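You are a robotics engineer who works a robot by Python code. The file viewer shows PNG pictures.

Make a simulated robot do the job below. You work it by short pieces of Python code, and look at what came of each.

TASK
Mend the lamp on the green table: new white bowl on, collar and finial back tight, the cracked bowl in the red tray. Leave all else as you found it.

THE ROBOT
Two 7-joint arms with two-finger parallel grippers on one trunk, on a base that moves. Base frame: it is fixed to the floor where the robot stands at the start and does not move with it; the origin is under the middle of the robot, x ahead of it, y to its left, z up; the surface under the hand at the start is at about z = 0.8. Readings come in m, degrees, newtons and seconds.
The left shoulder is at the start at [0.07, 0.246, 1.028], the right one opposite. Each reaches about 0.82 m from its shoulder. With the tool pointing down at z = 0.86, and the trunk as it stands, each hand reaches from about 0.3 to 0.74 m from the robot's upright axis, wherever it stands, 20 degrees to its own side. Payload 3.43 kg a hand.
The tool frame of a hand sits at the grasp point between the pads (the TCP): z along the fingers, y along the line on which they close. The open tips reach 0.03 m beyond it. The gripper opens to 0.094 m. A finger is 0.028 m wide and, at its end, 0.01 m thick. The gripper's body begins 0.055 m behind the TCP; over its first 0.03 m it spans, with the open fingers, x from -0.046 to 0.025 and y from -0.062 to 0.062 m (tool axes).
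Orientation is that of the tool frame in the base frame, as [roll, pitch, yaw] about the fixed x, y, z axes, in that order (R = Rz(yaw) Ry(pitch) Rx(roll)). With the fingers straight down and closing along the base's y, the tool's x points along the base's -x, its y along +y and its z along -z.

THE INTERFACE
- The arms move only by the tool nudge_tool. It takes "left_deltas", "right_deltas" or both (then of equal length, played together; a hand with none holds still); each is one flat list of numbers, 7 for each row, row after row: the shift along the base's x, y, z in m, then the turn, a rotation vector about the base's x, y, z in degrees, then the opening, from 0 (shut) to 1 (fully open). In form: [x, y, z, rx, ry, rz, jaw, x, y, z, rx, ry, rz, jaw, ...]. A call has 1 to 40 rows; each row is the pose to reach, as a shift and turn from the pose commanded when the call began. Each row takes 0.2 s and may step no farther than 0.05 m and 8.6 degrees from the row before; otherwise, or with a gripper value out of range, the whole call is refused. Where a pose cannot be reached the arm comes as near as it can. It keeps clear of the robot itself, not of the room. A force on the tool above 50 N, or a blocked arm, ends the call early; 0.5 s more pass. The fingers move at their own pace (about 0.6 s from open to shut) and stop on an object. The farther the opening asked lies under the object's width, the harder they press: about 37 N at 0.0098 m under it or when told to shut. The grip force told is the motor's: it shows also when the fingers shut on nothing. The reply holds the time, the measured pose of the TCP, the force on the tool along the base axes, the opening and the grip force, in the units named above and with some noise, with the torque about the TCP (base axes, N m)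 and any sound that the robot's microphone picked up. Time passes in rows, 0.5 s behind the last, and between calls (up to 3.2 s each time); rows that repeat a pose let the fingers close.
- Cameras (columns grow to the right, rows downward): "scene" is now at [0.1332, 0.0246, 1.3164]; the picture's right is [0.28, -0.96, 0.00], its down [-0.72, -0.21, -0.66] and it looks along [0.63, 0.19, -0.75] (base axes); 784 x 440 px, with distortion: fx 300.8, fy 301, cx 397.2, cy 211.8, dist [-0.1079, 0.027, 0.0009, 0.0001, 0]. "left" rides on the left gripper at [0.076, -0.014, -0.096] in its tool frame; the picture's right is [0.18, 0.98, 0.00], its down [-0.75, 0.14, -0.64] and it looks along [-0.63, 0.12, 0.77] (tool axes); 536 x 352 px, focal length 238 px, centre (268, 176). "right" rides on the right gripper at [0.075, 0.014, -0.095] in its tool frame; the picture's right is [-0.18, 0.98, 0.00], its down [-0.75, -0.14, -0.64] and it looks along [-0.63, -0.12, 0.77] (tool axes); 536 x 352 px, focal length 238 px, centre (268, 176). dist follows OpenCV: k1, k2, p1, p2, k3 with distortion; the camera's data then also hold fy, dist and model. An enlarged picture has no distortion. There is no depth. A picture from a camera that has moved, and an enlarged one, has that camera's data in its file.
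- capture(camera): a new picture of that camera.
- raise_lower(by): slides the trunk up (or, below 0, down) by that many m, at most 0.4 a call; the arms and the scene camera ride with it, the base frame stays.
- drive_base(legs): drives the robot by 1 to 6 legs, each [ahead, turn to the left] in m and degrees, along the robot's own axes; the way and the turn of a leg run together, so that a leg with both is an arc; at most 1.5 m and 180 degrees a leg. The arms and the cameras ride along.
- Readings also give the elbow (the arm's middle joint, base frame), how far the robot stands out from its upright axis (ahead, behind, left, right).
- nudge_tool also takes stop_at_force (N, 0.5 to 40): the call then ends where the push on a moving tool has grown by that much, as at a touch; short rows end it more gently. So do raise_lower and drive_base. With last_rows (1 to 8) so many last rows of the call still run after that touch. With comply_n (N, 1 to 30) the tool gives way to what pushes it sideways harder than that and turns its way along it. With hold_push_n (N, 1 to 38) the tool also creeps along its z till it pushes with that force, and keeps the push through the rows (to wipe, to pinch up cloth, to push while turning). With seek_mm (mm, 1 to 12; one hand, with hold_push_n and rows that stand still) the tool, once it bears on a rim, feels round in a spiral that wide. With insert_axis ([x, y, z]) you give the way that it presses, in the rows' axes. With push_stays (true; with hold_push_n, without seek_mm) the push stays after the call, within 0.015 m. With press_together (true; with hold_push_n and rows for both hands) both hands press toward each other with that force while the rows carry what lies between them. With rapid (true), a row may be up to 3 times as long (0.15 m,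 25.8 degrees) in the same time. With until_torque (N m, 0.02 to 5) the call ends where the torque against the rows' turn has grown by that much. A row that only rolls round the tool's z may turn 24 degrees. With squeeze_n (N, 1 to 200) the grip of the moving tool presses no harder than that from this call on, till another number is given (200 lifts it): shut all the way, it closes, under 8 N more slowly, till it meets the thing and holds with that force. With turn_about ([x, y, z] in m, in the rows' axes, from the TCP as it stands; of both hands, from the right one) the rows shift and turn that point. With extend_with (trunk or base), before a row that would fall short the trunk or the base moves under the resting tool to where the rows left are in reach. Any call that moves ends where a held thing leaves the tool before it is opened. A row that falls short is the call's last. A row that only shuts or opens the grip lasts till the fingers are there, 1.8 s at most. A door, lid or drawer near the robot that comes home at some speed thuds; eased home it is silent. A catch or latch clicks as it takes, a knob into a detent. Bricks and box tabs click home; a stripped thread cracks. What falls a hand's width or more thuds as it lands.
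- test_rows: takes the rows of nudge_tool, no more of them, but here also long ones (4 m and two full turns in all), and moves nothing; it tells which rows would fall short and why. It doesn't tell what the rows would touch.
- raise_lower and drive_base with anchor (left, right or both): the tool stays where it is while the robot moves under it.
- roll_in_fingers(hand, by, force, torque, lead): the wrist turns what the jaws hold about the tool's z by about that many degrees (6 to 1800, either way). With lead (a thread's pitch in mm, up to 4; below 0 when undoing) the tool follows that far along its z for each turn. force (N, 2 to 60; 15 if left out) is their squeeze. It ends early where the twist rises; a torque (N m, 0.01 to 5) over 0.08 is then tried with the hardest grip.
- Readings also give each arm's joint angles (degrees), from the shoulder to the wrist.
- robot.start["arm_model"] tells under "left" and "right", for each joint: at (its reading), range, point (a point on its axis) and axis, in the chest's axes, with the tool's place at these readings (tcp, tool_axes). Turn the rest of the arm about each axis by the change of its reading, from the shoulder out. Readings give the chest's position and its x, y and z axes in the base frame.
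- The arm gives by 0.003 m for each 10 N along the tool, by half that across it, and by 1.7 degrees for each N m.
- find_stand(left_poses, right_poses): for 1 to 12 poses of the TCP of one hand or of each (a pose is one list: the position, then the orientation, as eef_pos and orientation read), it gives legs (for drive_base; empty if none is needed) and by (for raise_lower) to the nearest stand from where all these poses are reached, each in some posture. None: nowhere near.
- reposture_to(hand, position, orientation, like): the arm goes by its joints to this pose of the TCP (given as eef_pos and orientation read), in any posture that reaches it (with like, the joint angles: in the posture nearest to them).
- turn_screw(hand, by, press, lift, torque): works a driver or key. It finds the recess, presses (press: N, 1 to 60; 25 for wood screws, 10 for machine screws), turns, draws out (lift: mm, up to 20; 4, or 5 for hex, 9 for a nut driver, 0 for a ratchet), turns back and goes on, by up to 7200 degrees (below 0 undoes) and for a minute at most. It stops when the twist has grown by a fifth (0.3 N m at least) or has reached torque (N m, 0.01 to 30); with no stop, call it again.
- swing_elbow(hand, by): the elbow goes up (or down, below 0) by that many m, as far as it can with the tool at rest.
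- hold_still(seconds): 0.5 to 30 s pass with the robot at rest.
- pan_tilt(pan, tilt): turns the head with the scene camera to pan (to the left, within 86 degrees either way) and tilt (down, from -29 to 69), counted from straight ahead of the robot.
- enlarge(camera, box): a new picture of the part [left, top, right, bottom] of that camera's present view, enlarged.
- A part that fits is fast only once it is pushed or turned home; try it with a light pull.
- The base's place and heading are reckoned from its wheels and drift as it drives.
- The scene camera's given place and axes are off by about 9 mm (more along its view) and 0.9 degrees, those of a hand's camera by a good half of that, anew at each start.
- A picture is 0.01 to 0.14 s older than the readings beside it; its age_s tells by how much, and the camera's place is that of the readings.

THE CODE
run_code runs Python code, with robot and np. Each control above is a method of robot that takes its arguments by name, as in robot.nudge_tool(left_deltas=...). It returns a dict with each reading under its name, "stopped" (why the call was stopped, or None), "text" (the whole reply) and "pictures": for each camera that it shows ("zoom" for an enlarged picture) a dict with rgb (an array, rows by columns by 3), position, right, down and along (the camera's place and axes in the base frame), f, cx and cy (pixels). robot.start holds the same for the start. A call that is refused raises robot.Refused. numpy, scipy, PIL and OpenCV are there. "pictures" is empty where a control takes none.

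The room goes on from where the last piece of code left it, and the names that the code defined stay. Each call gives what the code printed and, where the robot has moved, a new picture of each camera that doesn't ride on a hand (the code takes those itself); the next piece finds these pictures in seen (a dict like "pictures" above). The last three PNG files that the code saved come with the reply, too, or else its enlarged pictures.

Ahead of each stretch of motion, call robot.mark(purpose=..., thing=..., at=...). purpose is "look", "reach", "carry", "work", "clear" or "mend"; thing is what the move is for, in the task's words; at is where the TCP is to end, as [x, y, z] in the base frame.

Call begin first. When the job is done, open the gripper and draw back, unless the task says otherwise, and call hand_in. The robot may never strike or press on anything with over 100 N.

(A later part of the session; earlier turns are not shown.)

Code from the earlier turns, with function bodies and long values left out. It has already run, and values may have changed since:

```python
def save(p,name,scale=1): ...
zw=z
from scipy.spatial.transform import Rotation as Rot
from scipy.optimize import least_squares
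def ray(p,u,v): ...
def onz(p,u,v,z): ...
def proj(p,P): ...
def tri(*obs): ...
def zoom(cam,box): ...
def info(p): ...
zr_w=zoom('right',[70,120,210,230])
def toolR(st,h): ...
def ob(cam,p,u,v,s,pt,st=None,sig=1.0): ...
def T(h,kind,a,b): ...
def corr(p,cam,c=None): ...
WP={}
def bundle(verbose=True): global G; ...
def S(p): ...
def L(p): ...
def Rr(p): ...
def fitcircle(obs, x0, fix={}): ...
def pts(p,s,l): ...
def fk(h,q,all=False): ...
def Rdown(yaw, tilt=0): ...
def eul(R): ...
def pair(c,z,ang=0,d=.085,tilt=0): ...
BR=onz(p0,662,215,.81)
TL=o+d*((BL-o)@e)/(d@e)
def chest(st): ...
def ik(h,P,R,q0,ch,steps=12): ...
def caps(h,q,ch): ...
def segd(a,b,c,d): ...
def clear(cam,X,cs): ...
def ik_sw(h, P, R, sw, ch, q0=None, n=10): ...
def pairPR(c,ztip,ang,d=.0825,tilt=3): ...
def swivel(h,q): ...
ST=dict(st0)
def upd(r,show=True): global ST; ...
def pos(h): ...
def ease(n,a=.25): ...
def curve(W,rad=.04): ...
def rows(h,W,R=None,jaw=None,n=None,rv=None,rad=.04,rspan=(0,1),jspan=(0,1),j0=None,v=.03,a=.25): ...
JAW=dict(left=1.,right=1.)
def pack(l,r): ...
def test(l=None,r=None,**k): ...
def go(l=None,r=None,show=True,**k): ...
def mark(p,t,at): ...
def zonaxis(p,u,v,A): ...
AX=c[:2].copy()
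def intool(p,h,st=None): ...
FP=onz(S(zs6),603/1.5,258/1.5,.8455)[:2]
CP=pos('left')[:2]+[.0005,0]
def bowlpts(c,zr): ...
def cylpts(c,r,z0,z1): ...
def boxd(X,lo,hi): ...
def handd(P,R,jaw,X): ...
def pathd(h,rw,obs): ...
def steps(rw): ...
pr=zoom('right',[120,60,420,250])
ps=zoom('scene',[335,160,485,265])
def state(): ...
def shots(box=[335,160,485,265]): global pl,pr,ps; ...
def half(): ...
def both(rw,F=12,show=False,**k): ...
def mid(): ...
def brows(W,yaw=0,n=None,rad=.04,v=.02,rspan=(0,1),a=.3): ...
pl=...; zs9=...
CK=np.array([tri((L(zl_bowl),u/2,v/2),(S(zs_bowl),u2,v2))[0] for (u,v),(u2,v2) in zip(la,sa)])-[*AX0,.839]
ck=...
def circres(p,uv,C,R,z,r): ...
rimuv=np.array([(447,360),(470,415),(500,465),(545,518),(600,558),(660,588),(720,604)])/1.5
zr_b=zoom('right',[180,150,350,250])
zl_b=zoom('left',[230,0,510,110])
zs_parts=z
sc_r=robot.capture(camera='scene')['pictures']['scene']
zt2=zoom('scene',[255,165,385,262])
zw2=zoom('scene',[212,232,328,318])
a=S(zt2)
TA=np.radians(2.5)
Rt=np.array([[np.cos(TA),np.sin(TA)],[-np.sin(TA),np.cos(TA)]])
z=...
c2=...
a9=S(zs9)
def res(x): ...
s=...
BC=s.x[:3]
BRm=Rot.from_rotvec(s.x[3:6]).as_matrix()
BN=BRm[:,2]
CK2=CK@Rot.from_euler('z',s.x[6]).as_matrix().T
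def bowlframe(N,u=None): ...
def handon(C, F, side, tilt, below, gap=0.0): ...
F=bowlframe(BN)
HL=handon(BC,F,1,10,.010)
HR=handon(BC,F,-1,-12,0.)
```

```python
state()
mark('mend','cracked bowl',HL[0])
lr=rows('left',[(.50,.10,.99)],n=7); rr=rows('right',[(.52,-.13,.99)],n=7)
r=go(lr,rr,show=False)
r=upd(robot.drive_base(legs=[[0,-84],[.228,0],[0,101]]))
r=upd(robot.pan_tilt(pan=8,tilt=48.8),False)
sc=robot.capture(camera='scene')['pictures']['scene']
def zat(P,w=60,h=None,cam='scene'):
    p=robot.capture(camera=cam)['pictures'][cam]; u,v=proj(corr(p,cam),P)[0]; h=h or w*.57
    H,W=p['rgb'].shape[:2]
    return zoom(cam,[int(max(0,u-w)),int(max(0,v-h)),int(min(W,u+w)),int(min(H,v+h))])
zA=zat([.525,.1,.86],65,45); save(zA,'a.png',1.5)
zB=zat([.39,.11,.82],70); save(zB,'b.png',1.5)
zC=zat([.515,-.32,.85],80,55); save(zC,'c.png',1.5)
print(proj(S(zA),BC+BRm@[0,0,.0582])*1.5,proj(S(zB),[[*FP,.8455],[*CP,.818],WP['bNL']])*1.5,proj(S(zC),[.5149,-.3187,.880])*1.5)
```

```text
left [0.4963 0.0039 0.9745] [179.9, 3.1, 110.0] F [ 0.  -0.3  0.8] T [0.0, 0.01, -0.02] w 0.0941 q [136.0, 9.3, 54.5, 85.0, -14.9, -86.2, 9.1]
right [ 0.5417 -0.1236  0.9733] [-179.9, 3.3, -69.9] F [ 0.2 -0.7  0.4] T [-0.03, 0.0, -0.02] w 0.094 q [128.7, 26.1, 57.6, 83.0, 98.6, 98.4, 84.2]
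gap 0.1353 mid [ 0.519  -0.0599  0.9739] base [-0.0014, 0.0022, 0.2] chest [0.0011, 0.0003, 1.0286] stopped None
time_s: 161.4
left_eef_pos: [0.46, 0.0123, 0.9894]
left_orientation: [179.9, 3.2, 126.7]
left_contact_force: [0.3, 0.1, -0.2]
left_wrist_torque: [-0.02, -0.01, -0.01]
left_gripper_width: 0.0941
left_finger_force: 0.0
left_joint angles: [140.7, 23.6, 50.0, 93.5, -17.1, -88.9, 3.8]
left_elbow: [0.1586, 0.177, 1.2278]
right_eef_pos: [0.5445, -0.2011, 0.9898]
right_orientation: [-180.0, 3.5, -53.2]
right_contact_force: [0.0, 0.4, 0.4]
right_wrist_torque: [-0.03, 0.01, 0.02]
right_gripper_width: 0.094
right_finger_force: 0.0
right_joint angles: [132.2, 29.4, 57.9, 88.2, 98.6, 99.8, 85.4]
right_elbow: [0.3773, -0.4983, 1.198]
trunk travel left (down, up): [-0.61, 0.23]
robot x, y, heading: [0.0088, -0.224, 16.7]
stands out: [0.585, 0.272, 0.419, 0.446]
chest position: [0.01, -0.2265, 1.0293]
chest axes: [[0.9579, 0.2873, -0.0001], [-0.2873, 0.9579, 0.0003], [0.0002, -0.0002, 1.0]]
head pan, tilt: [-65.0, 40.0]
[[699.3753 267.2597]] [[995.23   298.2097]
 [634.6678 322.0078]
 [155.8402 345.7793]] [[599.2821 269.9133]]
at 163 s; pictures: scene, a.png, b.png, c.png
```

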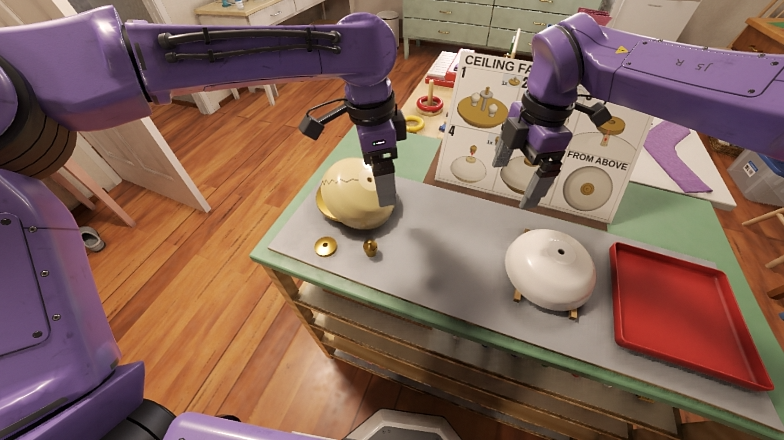

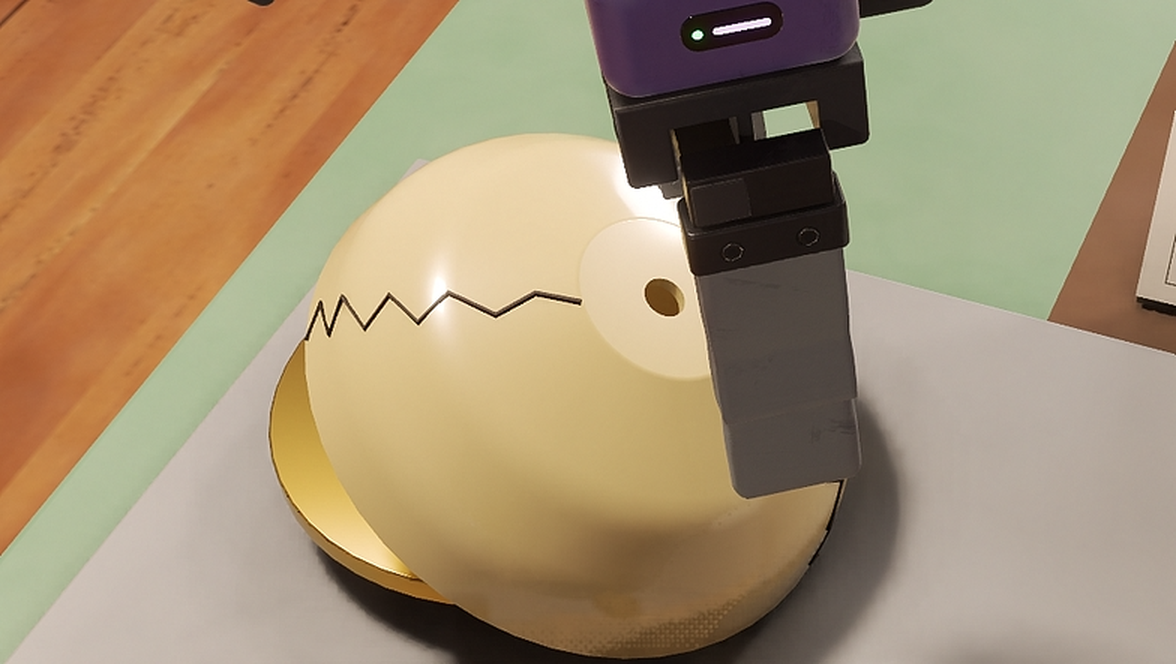

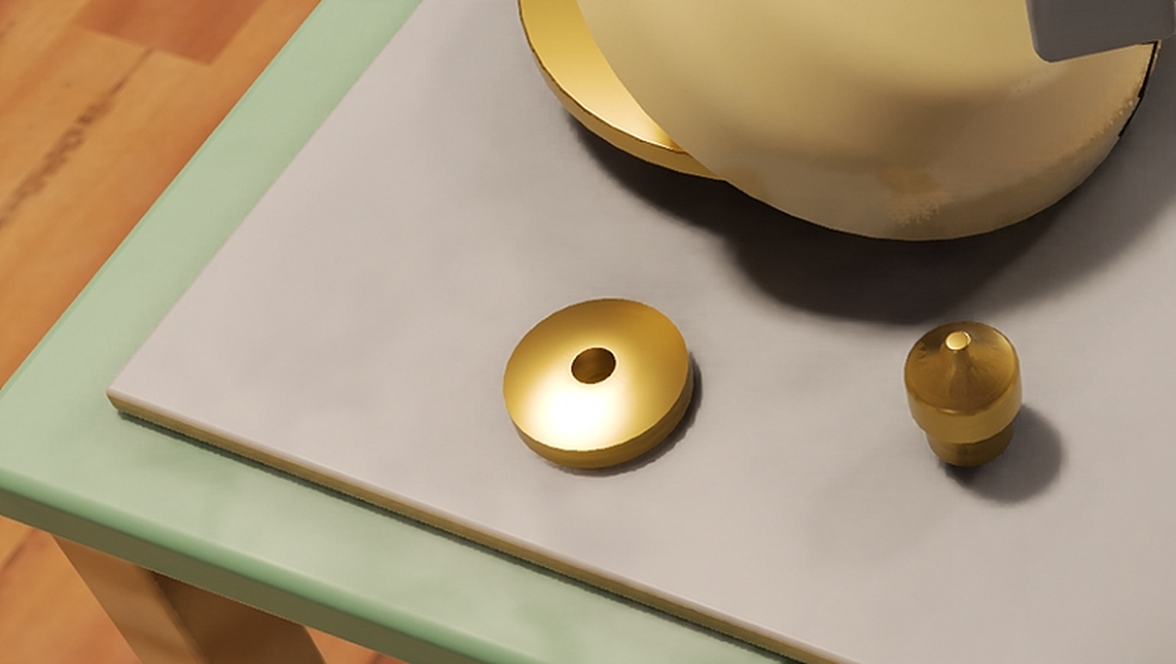

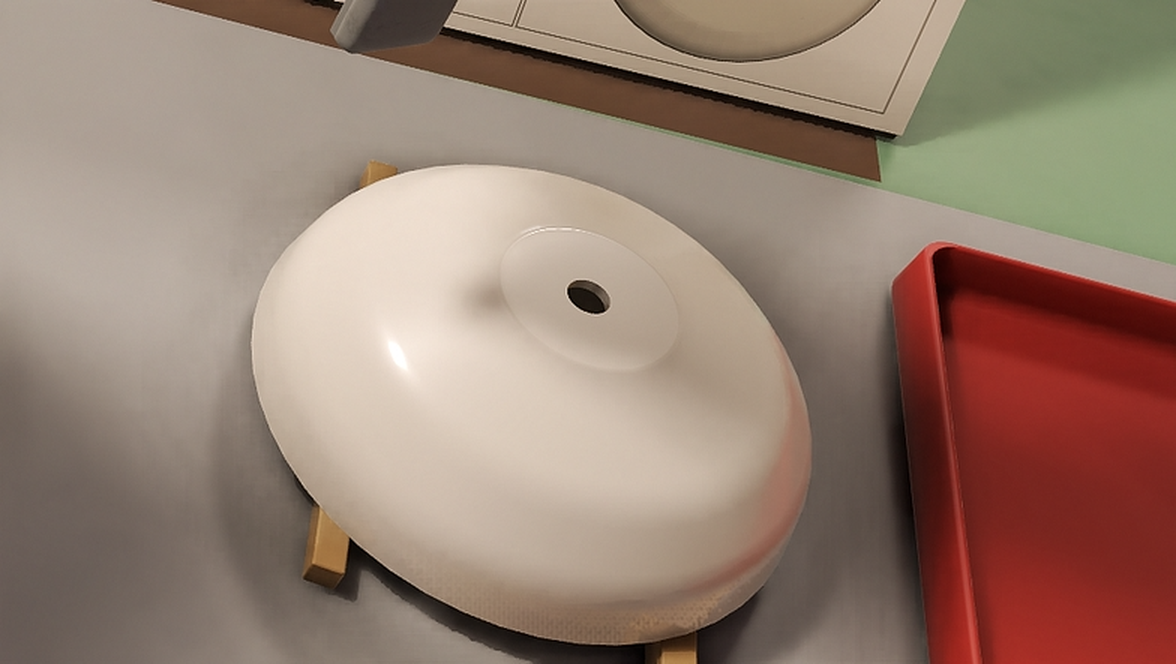

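```python
MAP=dict(fin=onz(S(zs_parts),878/1.5,245/1.5,.8455),col=onz(S(zs_parts),325/1.5,330/1.5,.8185),bNL=WP['bNL'],bFL=WP['bFL'],chole=onz(S(zs9),787/1.5,253/1.5,(BC+BRm@[0,0,.0582])[2]),whole=np.array([.5149,-.3187,.880]),
  stem=np.array([*AX,.915]),tray=np.array([.5266,-.5525,.83]),shBL=WP['shBL'],shBR=BR.copy(),shTL=TL.copy())
def register(o):
    A=np.array([MAP[n][:2] for n in o]);B=np.array([onz(p,u,v,MAP[n][2])[:2] for n,(p,u,v) in o.items()])
    a,b=A-A.mean(0),B-B.mean(0); th=np.arctan2((a[:,0]*b[:,1]-a[:,1]*b[:,0]).sum(),(a*b).sum())
    R=Rot.from_euler('z',th).as_matrix(); t=np.r_[B.mean(0)-R[:2,:2]@A.mean(0),0]
    print('rot',np.degrees(th),'t',t,'res mm',((A@R[:2,:2].T+t[:2]-B)*1000).round(1).tolist()); return R,t
MR,Mt=register(dict(fin=(S(zB),958/1.5,341/1.5),col=(S(zB),593/1.5,366/1.5),bNL=(S(zB),106/1.5,392/1.5),chole=(S(zA),664/1.5,297/1.5),whole=(S(zC),588/1.5,297/1.5)))
def M(n): return MR@(MAP[n] if isinstance(n,str) else np.array(n))+Mt
BC1=M(BC); BR1=MR@BRm
ckA=np.array([(581,301),(537,294),(496,314),(449,293),(418,322),(389,294),(365,329),(343,296),(329,335),(321,302),(306,340)])/1.5
print((proj(S(zA),BC1+CK@BR1.T)-ckA).round(1).tolist())
rimA=np.array([(306,380),(322,450),(355,513),(400,565),(460,608),(540,645),(630,658)])/1.5
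print(circres(S(zA),rimA,BC1,BR1,0,.084))
for n in MAP: print(n,M(n))
pL=robot.capture(camera='left')['pictures']['left']; save(pL,'a.png',2)
zr_c=zoom('right',[100,100,420,260]); save(zr_c,'b.png',2)
zD=zat(M('tray'),95,85); save(zD,'c.png',1.5)
```

```text
rot 0.4546577986446786 t [-0.0146 -0.001   0.    ] res mm [[-0.1, -0.0], [0.1, -0.4], [0.2, -0.4], [-0.1, 0.1], [-0.2, 0.7]]
[[-0.4, 1.2], [-1.9, -0.3], [0.3, 1.1], [-0.2, 0.4], [-0.4, 0.3], [0.1, 1.0], [-0.7, -0.3], [-0.9, -0.0], [-0.9, -0.5], [-0.5, 0.3], [-1.0, 0.1]]
[0.0008 0.0015 0.0019 0.0019 0.0009 0.0009 0.0005]
fin [0.4085 0.0175 0.8455]
col [0.3814 0.1081 0.8185]
bNL [0.3304 0.2237 0.8075]
bFL [0.6283 0.2383 0.8075]
chole [0.511  0.0661 0.9028]
whole [ 0.5029 -0.3156  0.88  ]
stem [0.515  0.1243 0.915 ]
tray [ 0.5164 -0.5493  0.83  ]
shBL [ 0.6659 -0.024   0.8036]
shBR [ 0.6918 -0.4423  0.81  ]
shTL [ 0.7824 -0.0159  1.0746]
at 163 s; pictures: a.png, b.png, c.png
```

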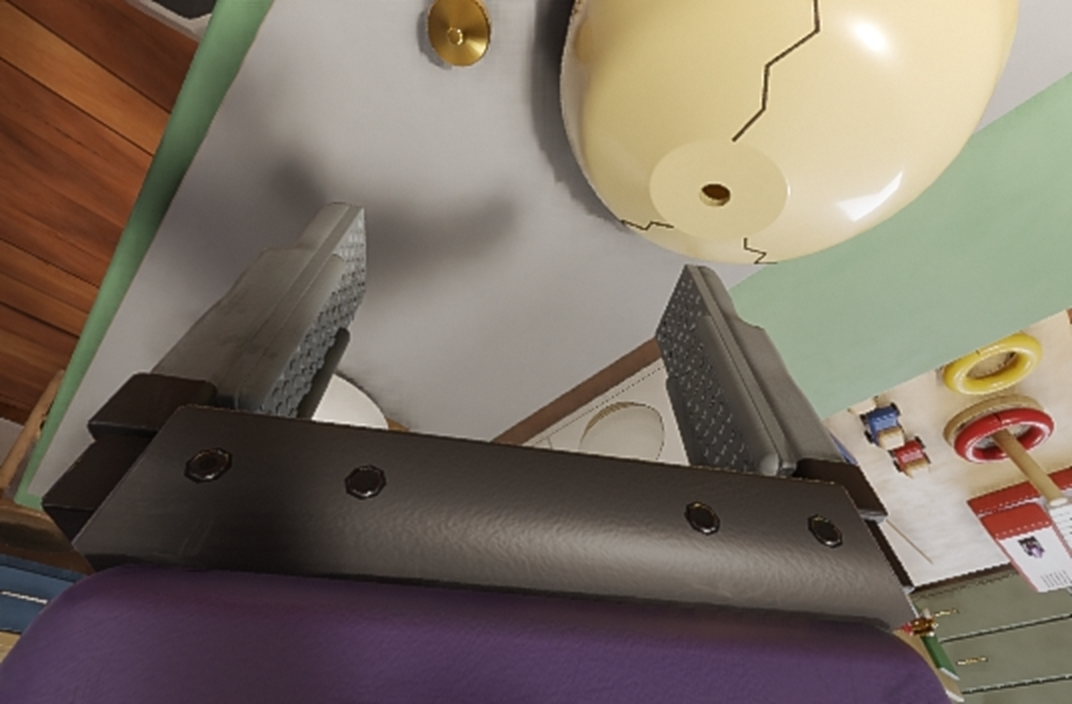

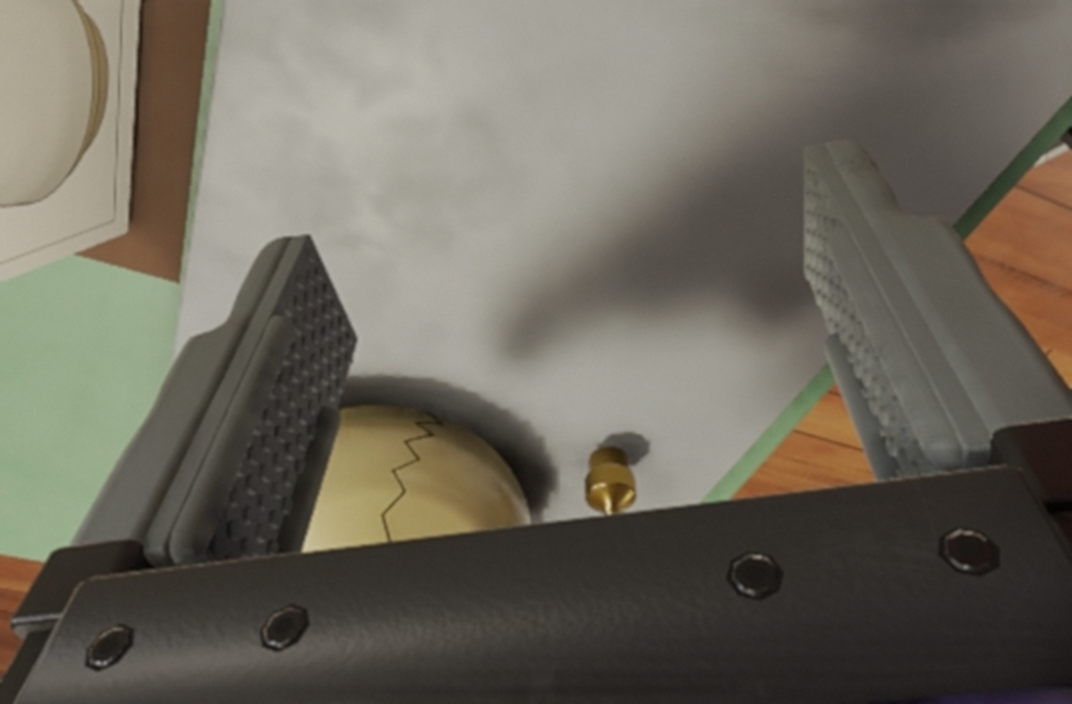

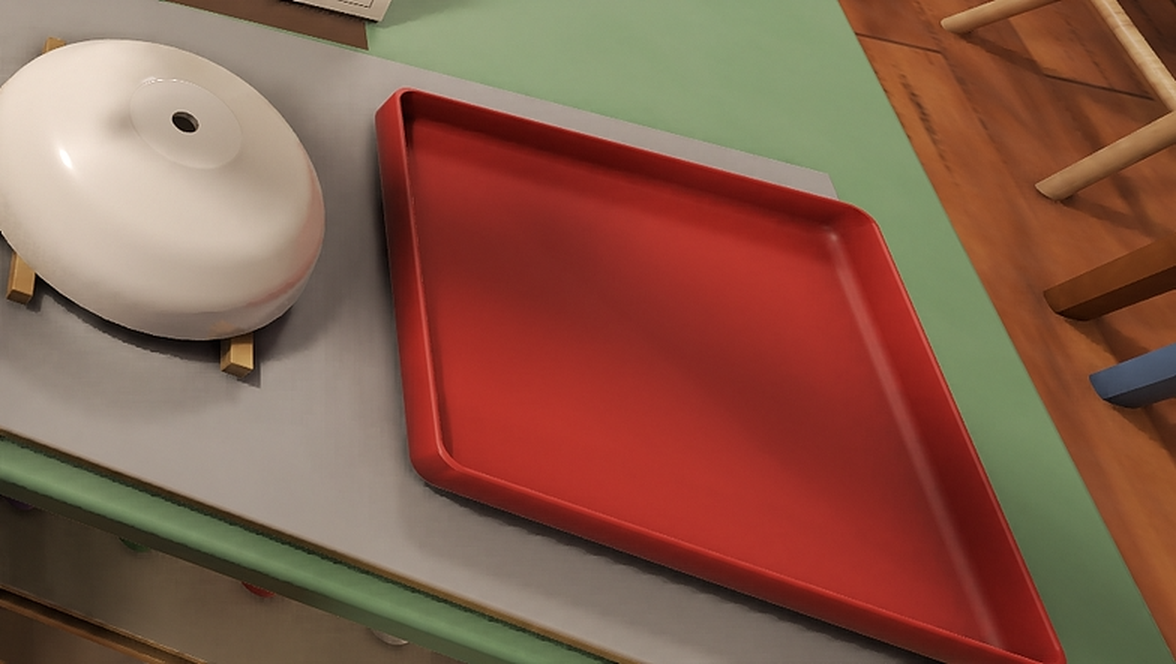

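```python
PROF=np.array([(0,.0582),(.0255,.0582),(.064,.040),(.0795,.021),(.084,0)])
F=bowlframe(BR1[:,2])
obs=dict(bowl=BC1+bowlpts((0,0),0)@F.T,pan=cylpts(M('stem'),.078,.81,.836),white=bowlpts(M('whole'),.821),finial=cylpts(M('fin'),.014,.81,.846),collar=cylpts(M('col'),.023,.808,.818),
   sheet=np.array([M('shBL')+(M('shBR')-M('shBL'))*u+(M('shTL')-M('shBL'))*v for u in np.linspace(0,1,40) for v in np.linspace(0,1,30)]))
HL=handon(BC1,F,1,10,.012,.006); HR=handon(BC1,F,-1,-12,-.0065,.006)
print([(HR[0]+HR[1]@[sx*.0135,0,.0304]) for sx in (-1,1)])
lr=rows('left',[HL[0]+[0,.012,.075],HL[0]],R=HL[1],n=18,rad=.05,rspan=(0,.8))
rr=rows('right',[HR[0]+[0,-.05,.045],HR[0]],R=HR[1],n=18,rad=.05,rspan=(0,.8))
print(pathd('left',lr,obs),pathd('right',rr,obs),steps(lr),steps(rr)); test(lr,rr)
print(proj(L(pL),M('chole'))*2,proj(L(pL),M('fin'))*2)
```

```text
[array([0.513 , 0.0295, 0.8201]), array([0.5145, 0.0041, 0.8112])]
{'bowl': 0.0043, 'pan': 0.0453, 'white': 0.2447, 'finial': 0.1113, 'collar': 0.0884, 'sheet': 0.1937} {'bowl': 0.0045, 'pan': 0.0242, 'white': 0.0886, 'finial': 0.028, 'collar': 0.0876, 'sheet': 0.0956} (np.float64(0.0161), np.float64(3.67)) (np.float64(0.0183), np.float64(3.28))
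every row is in reach
[[719.0806 194.0908]] [[457.8254  35.3268]]
at 163 s; pictures: scene
```

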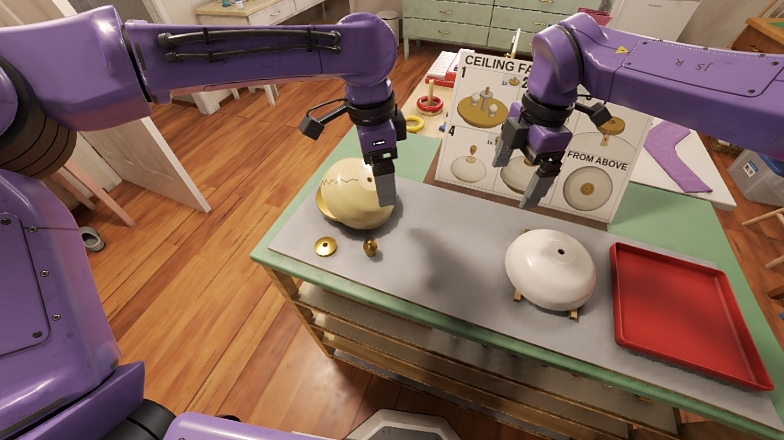

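```python
lr=rows('left',[HL[0]+[0,.016,.075],HL[0]],R=HL[1],n=18,rad=.045,rspan=(0,.8))
cl=[pathd('left',x[None],{'b':obs['bowl']})['b'] for x in lr]; print(cl)
if min(cl[:12])>.012:
    mark('mend','cracked bowl',HL[0])
    r=go(lr,rr,show=False); state()
    def shots(P,w=85,h=55):
        global pl,pr,ps
        pl=zoom('left',[120,60,420,250]); save(pl,'a.png',2)
        pr=zoom('right',[120,60,420,250]); save(pr,'b.png',2)
        ps=zat(P,w,h); save(ps,'c.png',1.5)
    shots(BC1+[0,0,.01],70,48); print(HL[0],HR[0])
```

```text
[0.0518, 0.0496, 0.0462, 0.0446, 0.0441, 0.0435, 0.043, 0.0418, 0.0411, 0.0446, 0.0469, 0.0426, 0.0353, 0.0244, 0.0135, 0.0077, 0.0049, 0.0043]
left [0.5051 0.1655 0.9154] [-179.7, -21.5, 93.6] F [0.9 0.  0.3] T [0.01, 0.02, 0.01] w 0.0941 q [126.4, 24.5, 45.9, 81.4, -40.6, -99.3, -30.7]
right [0.514  0.0072 0.8456] [180.0, 18.8, -86.4] F [0.2 0.6 0.1] T [0.01, 0.04, 0.02] w 0.094 q [107.0, 6.2, 65.8, 73.2, 101.6, 66.7, 142.4]
gap 0.1732 mid [0.5095 0.0864 0.8805] base [0.0088, -0.224, 16.7] chest [0.01, -0.2262, 1.0288] stopped None
[0.5048 0.1661 0.9142] [0.5143 0.0068 0.8443]
at 167 s; pictures: scene, a.png, b.png, c.png
```

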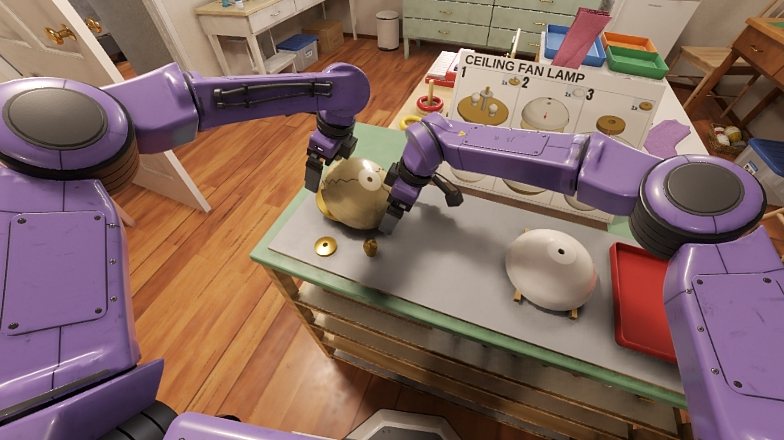

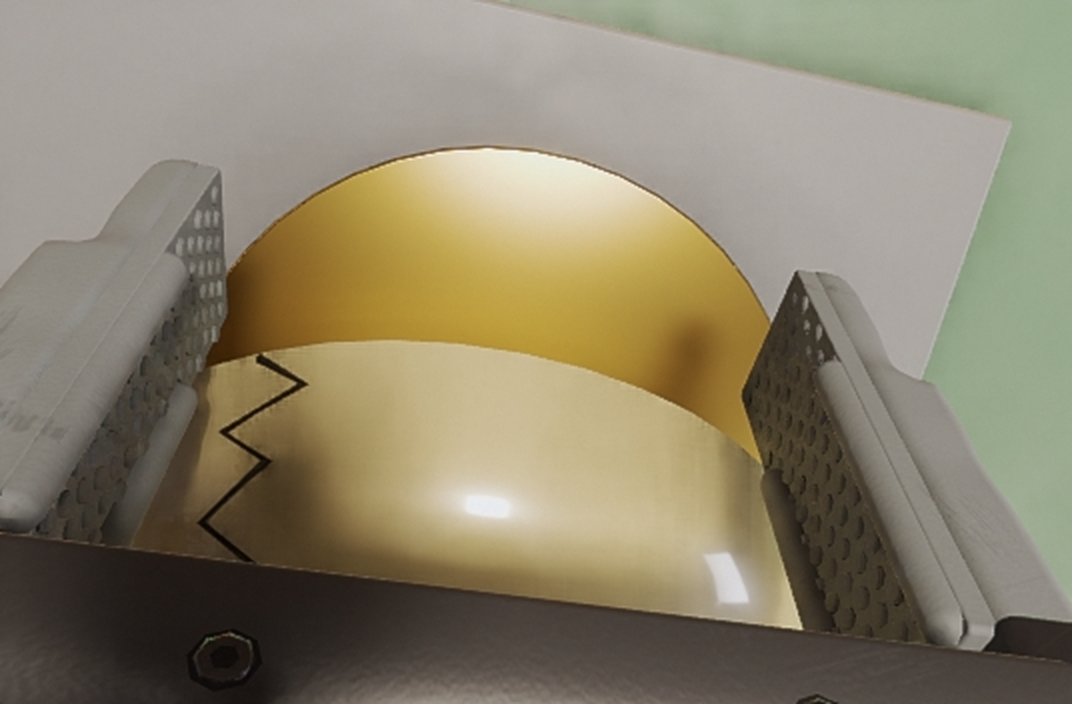

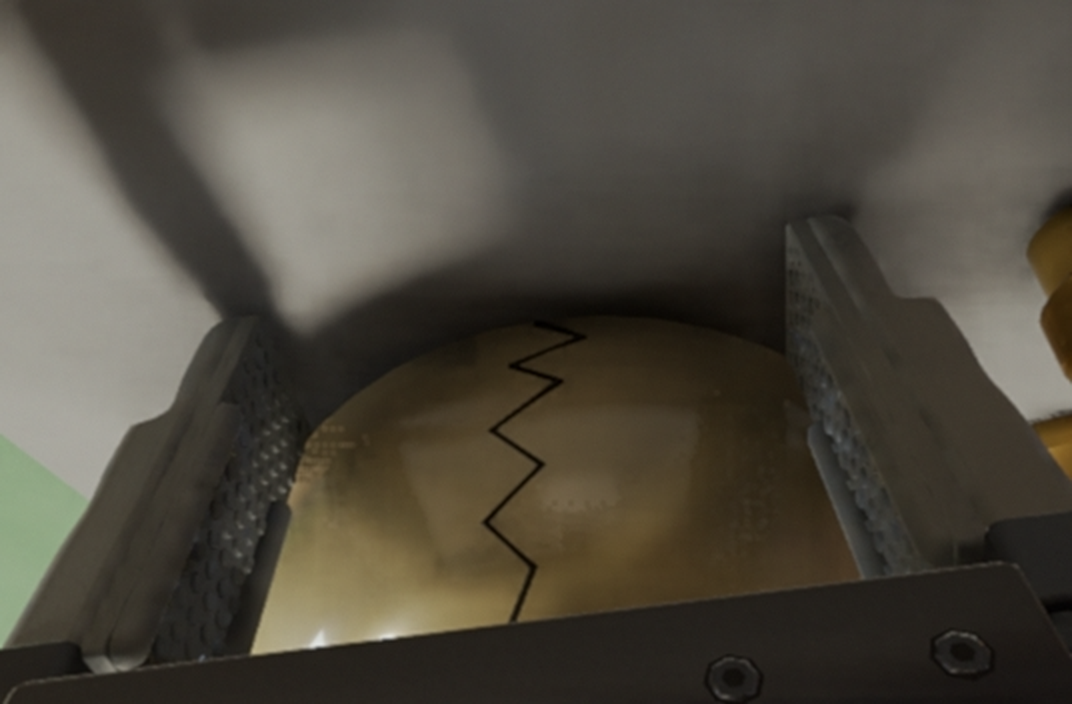

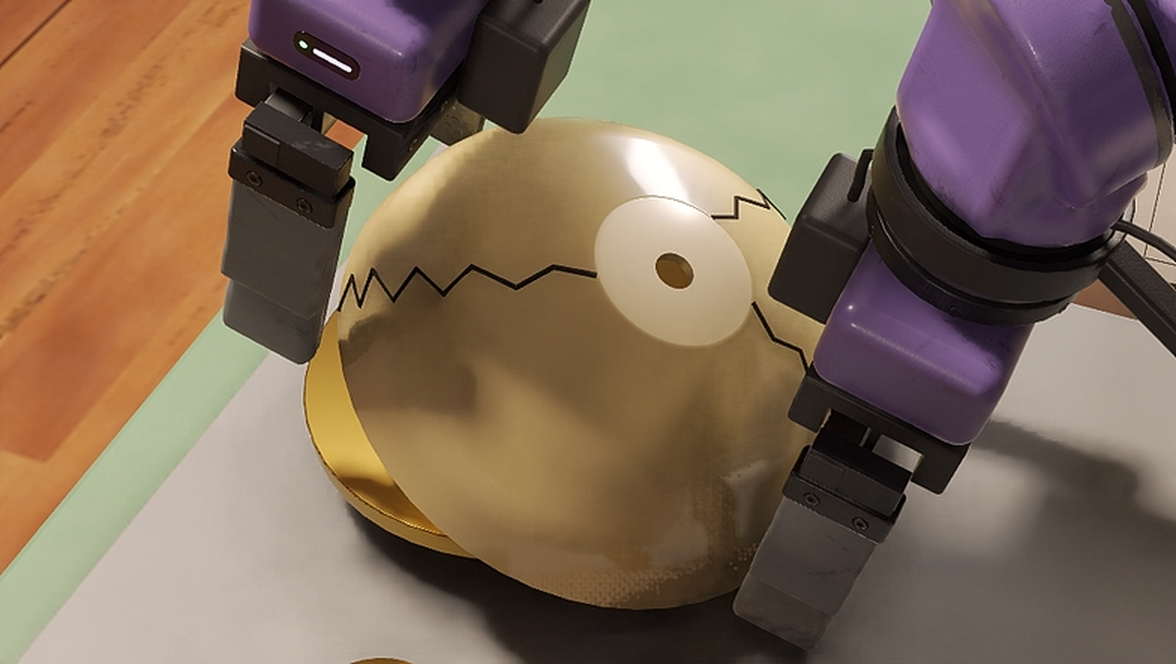

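```python
rl=np.array([(220,363),(300,346),(390,340),(490,346),(580,366),(670,400),(750,452)])/2
cl=np.array([(204,523),(268,461),(225,431),(303,384),(259,357)])/2
rr_=np.array([(315,428),(380,378),(460,341),(600,316),(680,321),(770,348)])/2
cr=np.array([(534,567),(487,523),(541,465),(493,431),(560,381),(513,367),(581,337),(535,324)])/2
sl=least_squares(lambda d:np.r_[circres(L(pl),rl,BC1+d,BR1,0,.084)*2500,(proj(L(pl),BC1+d+CK[6:]@BR1.T)-cl).ravel()*.3,d*700],np.zeros(3),x_scale=1e-3)
sr=least_squares(lambda d:np.r_[circres(Rr(pr),rr_,BC1+d,BR1,0,.084)*2500,(proj(Rr(pr),BC1+d+CK2[3:]@BR1.T)-cr).ravel()*.15,d*700],np.zeros(3),x_scale=1e-3)
print(F.T@sl.x,sl.fun.round(1)); print(F.T@sr.x,sr.fun.round(1))
```

```text
[ 0.0023  0.0001 -0.0013] [ 0.6  0.2  0.   0.6 -0.  -0.2 -0.4 -0.6 -0.7 -0.9 -0.3 -0.9 -0.4 -0.1
 -0.7 -0.2 -0.9  1.6  0.6 -0.8]
[0.002  0.0007 0.0011] [ 0.9 -0.2 -0.7 -0.1  0.6 -0.   0.1 -0.1 -0.3 -0.2  0.2 -0.3  0.  -0.4
  0.1 -0.3 -0.  -0.5  0.5 -0.3  0.3 -0.6  1.4  0.1  0.9]
at 167 s; pictures: none, as the robot has not moved
```

```python
HL=handon(BC1+sl.x,F,1,10,.012,-.001); HR=handon(BC1+sr.x,F,-1,-12,-.0005,-.001)
print([(HR[0]+HR[1]@[sx*.0135,0,.0304]) for sx in (-1,1)])
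mark('mend','cracked bowl',HL[0])
r=go(rows('left',[HL[0]],R=HL[1],n=5),rows('right',[HR[0]],R=HR[1],n=5),show=False); state()
r=both([[0,0,0,0,0,0,1]]*7,F=24)
shots(BC1+[0,0,.01],70,48); print(ST['left_contact_force'],ST['right_contact_force'])
```

```text
[array([0.5145, 0.0376, 0.8193]), array([0.516 , 0.0122, 0.8104])]
left [0.5084 0.1632 0.9106] [179.1, -21.3, 93.5] F [2.5 4.9 3.8] T [0.08, -0.14, -0.01] w 0.0942 q [126.0, 24.4, 46.1, 81.9, -42.0, -97.6, -30.6]
right [0.5155 0.0126 0.8436] [-179.9, 19.2, -86.5] F [-2.2 -6.2  0.1] T [-0.15, 0.0, 0.34] w 0.094 q [106.3, 5.1, 66.0, 71.6, 101.6, 66.4, 142.3]
gap 0.165 mid [0.5119 0.0879 0.8771] base [0.0088, -0.224, 16.6] chest [0.0096, -0.2268, 1.0289] stopped None
left [0.5087 0.1627 0.9104] [179.2, -22.3, 93.3] F [ 1.68 16.84  9.87] T [0.4, -0.08, -0.14] w 0.0942 q [126.1, 23.7, 45.7, 81.8, -42.4, -97.8, -30.2]
right [0.5163 0.0133 0.8438] [180.0, 18.1, -86.2] F [ -1.22 -20.58  -3.29] T [-0.58, -0.1, 0.52] w 0.094 q [106.3, 4.1, 65.8, 70.1, 101.7, 68.0, 140.9]
gap 0.1637 mid [0.5125 0.088  0.8771] base [0.0088, -0.224, 16.7] chest [0.009, -0.2273, 1.0289] stopped None
[1.0, 19.3, 11.2] [-0.4, -23.1, -4.2]
at 170 s; pictures: scene, a.png, b.png, c.png
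```

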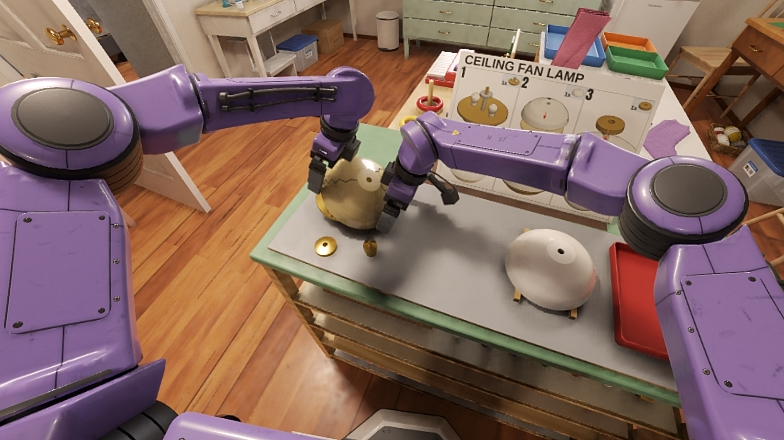

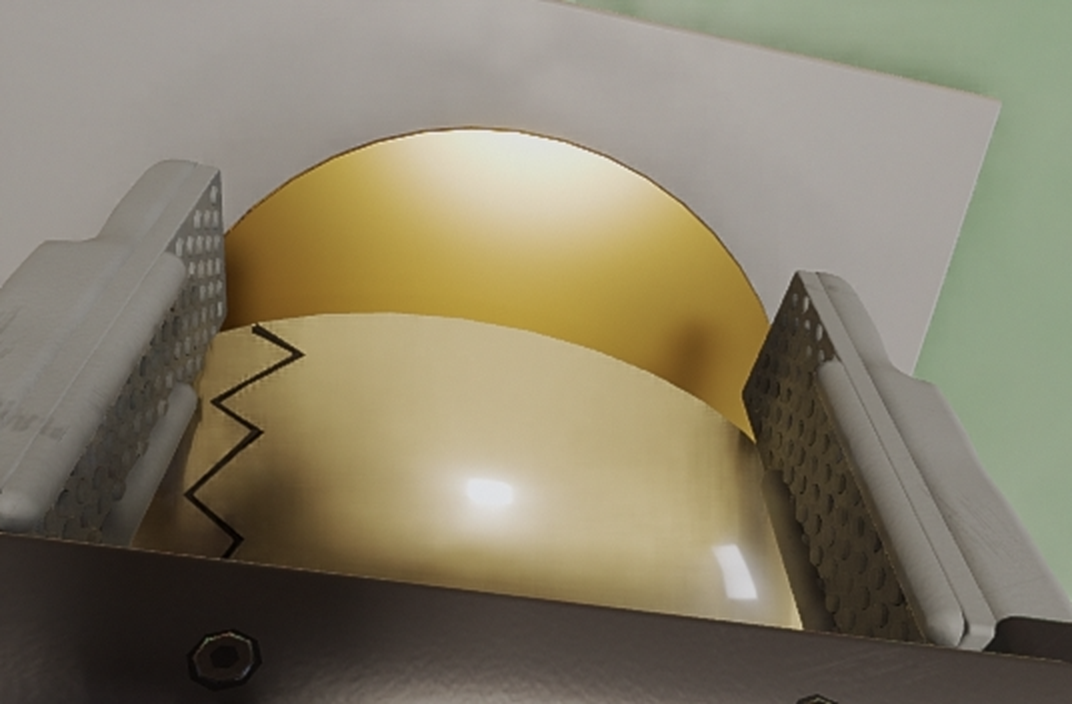

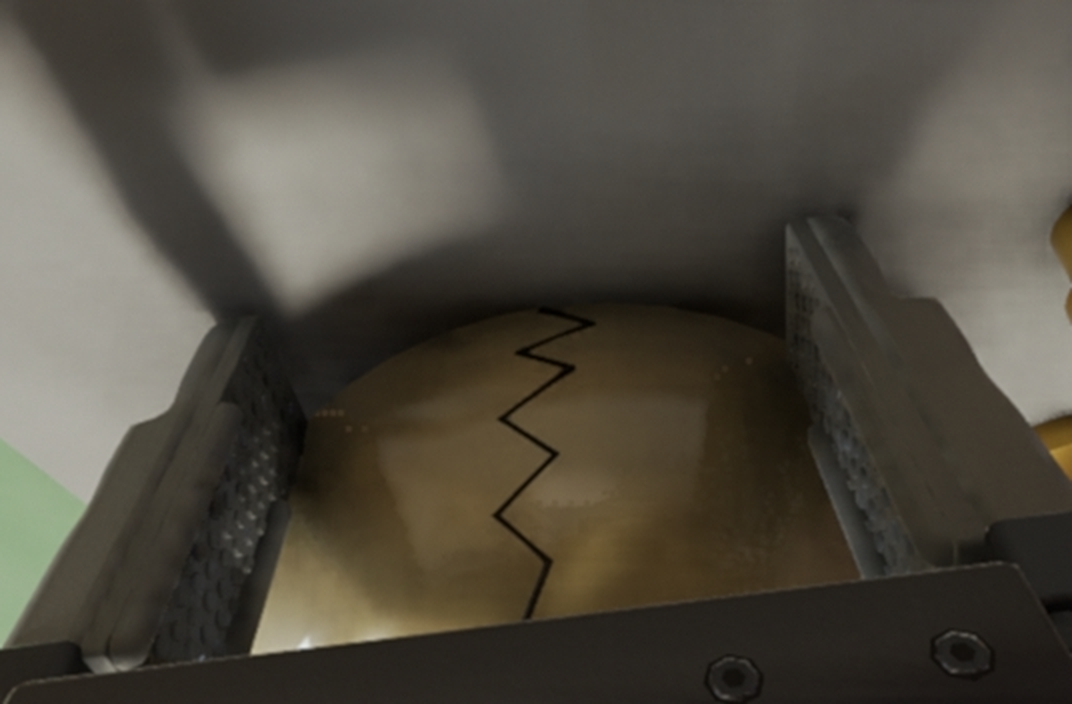

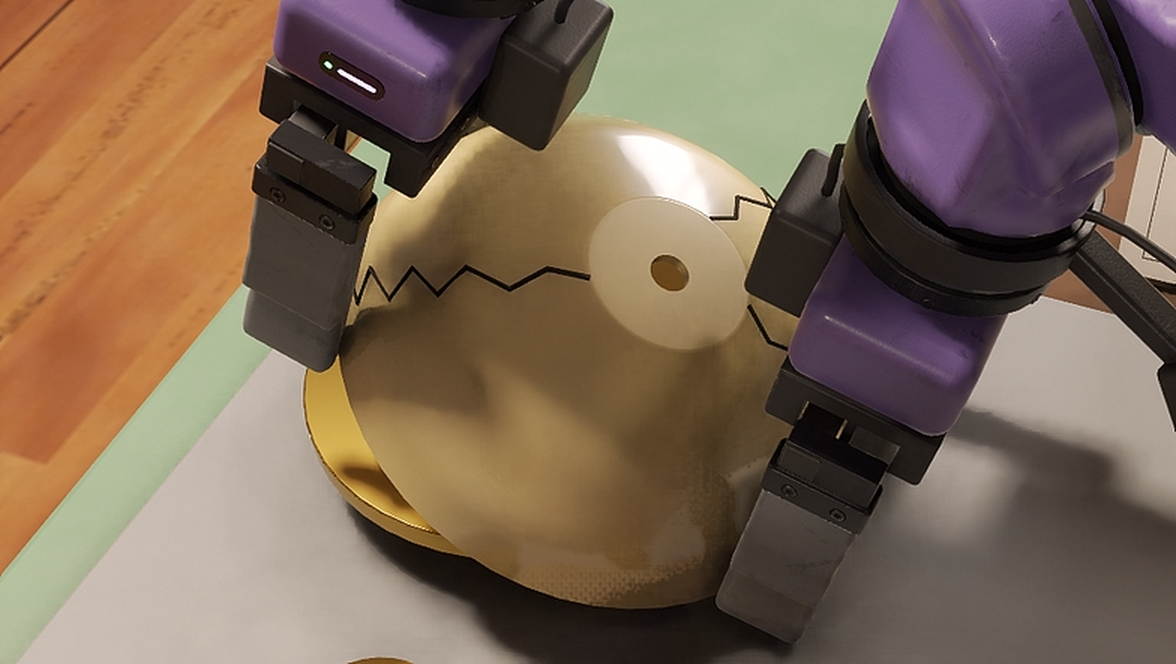

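```python
mark('carry','cracked bowl',pos('left')+[0,0,.1])
r=upd(robot.raise_lower(by=.02,stop_at_force=20),False); state()
shots(BC1+[0,0,.03],70,48)
```

```text
left [0.5095 0.1625 0.9292] [179.5, -22.2, 93.1] F [ 1.1 18.3  9. ] T [0.37, 0.07, -0.17] w 0.0942 q [126.1, 23.6, 45.5, 81.8, -42.3, -97.5, -30.6]
right [0.5158 0.0151 0.8588] [179.9, 17.9, -86.3] F [ -2.2 -19.3 -12.4] T [-0.57, -0.2, 0.55] w 0.094 q [106.1, 3.6, 65.4, 69.8, 102.0, 67.6, 141.0]
gap 0.1635 mid [0.5127 0.0888 0.894 ] base [0.0088, -0.2241, 16.7] chest [0.0099, -0.2275, 1.0471] stopped None
at 172 s; pictures: scene, a.png, b.png, c.png
```

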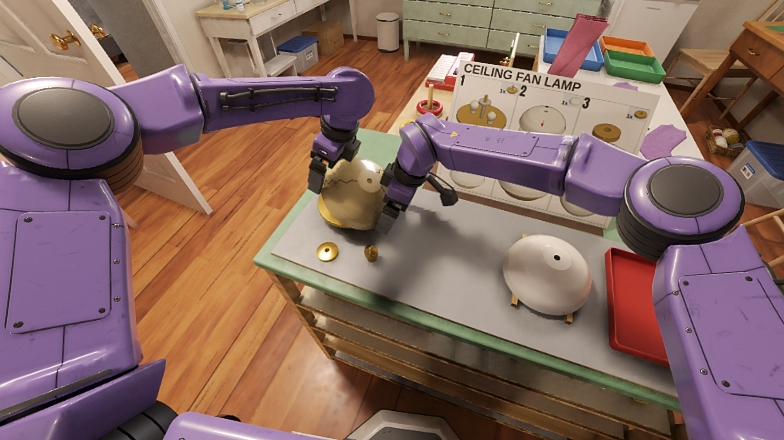

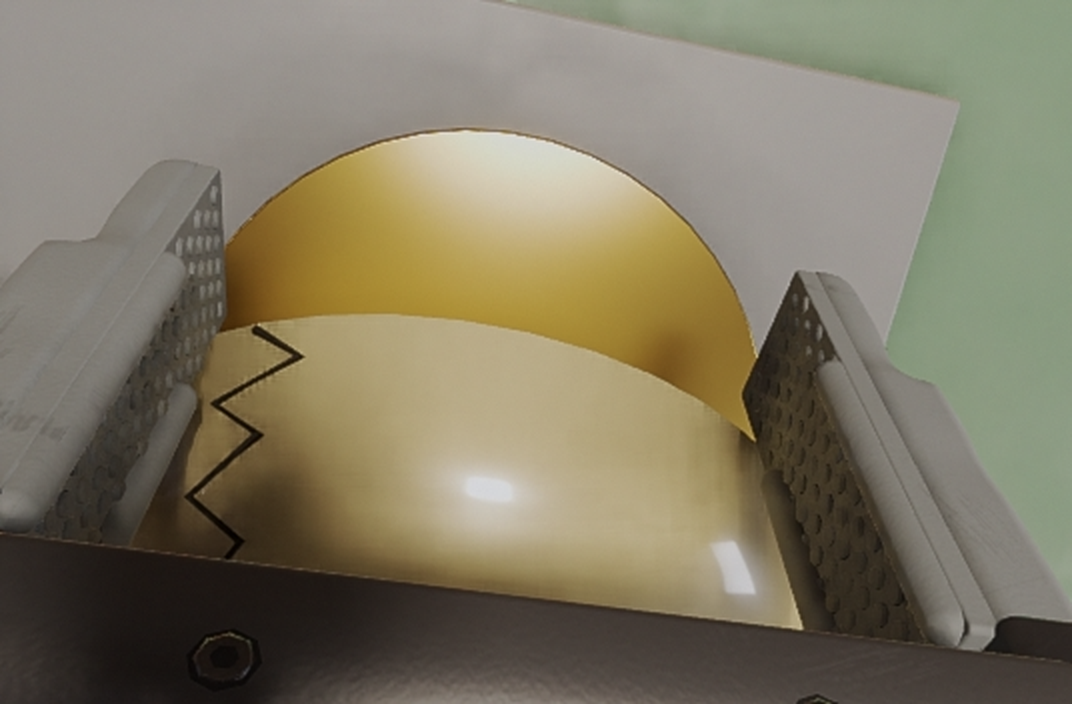

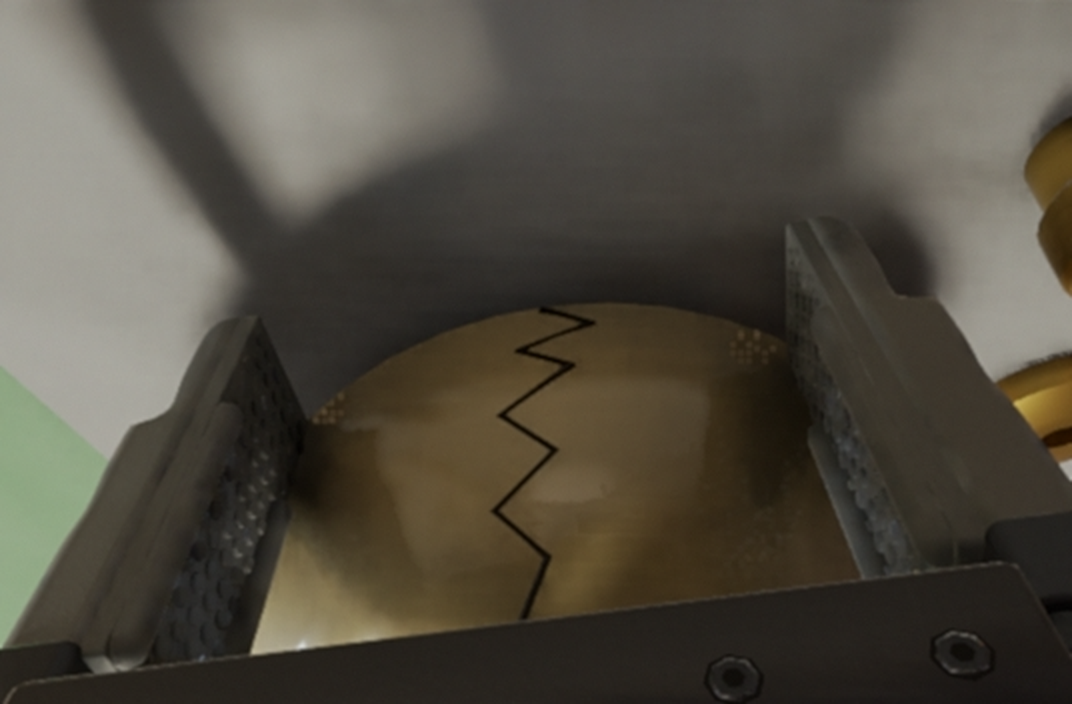

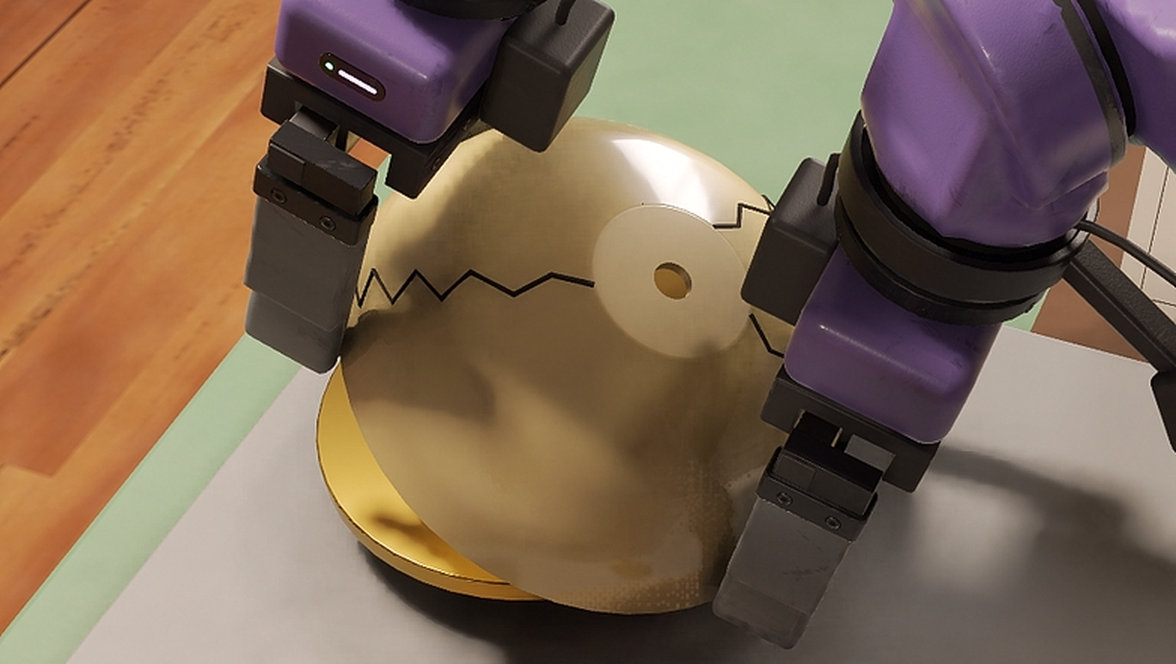

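```python
def base(): b=ST['robot x, y, heading']; return np.array([b[0],b[1],0.])
def bear(P): d=np.array(P)[:2]-base()[:2]; return np.degrees(np.arctan2(d[1],d[0])),np.hypot(*d)
Cnow=BC1+[.002,.001,.017]
print(bear(Cnow),bear(M('tray'))); turn=bear(M('tray'))[0]-bear(Cnow)[0]
def sweep(turn,dz,ob_):
    out={}
    for k,X in ob_.items():
        out[k]=min(handd(base()+Rz@(pos(h)-base())+[0,0,dz],Rz@toolR(ST,h),JAW[h],X) for h in ('left','right') for Rz in Rot.from_euler('z',np.linspace(0,turn,30)[:,None],degrees=True).as_matrix()).round(3)
    return out
sw=sweep(turn,.08,dict(sheet=obs['sheet'],white=obs['white'],stem=cylpts(M('stem'),.02,.83,.915))); print(turn,sw)
if min(sw.values())>.015:
    mark('carry','cracked bowl',base()+Rot.from_euler('z',turn,degrees=True).as_matrix()@(pos('left')-base())+[0,0,.08])
    r=upd(robot.raise_lower(by=.08,stop_at_force=20),False); state()
    shots(Cnow+[0,0,.05],85,60)
```

```text
(np.float64(32.5880209165854), np.float64(0.5960544071525183)) (np.float64(-32.642074972527524), np.float64(0.6028280148299697))
-65.23009588911293 {'sheet': np.float64(0.049), 'white': np.float64(0.027), 'stem': np.float64(0.061)}
left [0.5077 0.1634 1.0074] [179.4, -22.2, 93.2] F [ 1.4 18.1  9. ] T [0.36, 0.01, -0.17] w 0.0942 q [126.0, 23.7, 45.6, 81.8, -42.4, -97.6, -30.4]
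right [0.5165 0.0154 0.939 ] [180.0, 18.0, -86.1] F [ -1.9 -18.1 -11.6] T [-0.6, -0.2, 0.52] w 0.094 q [105.8, 3.7, 65.7, 69.8, 101.4, 67.8, 141.1]
gap 0.1633 mid [0.5121 0.0894 0.9732] base [0.0088, -0.224, 16.7] chest [0.0096, -0.2256, 1.1292] stopped None
at 178 s; pictures: scene, a.png, b.png, c.png
```

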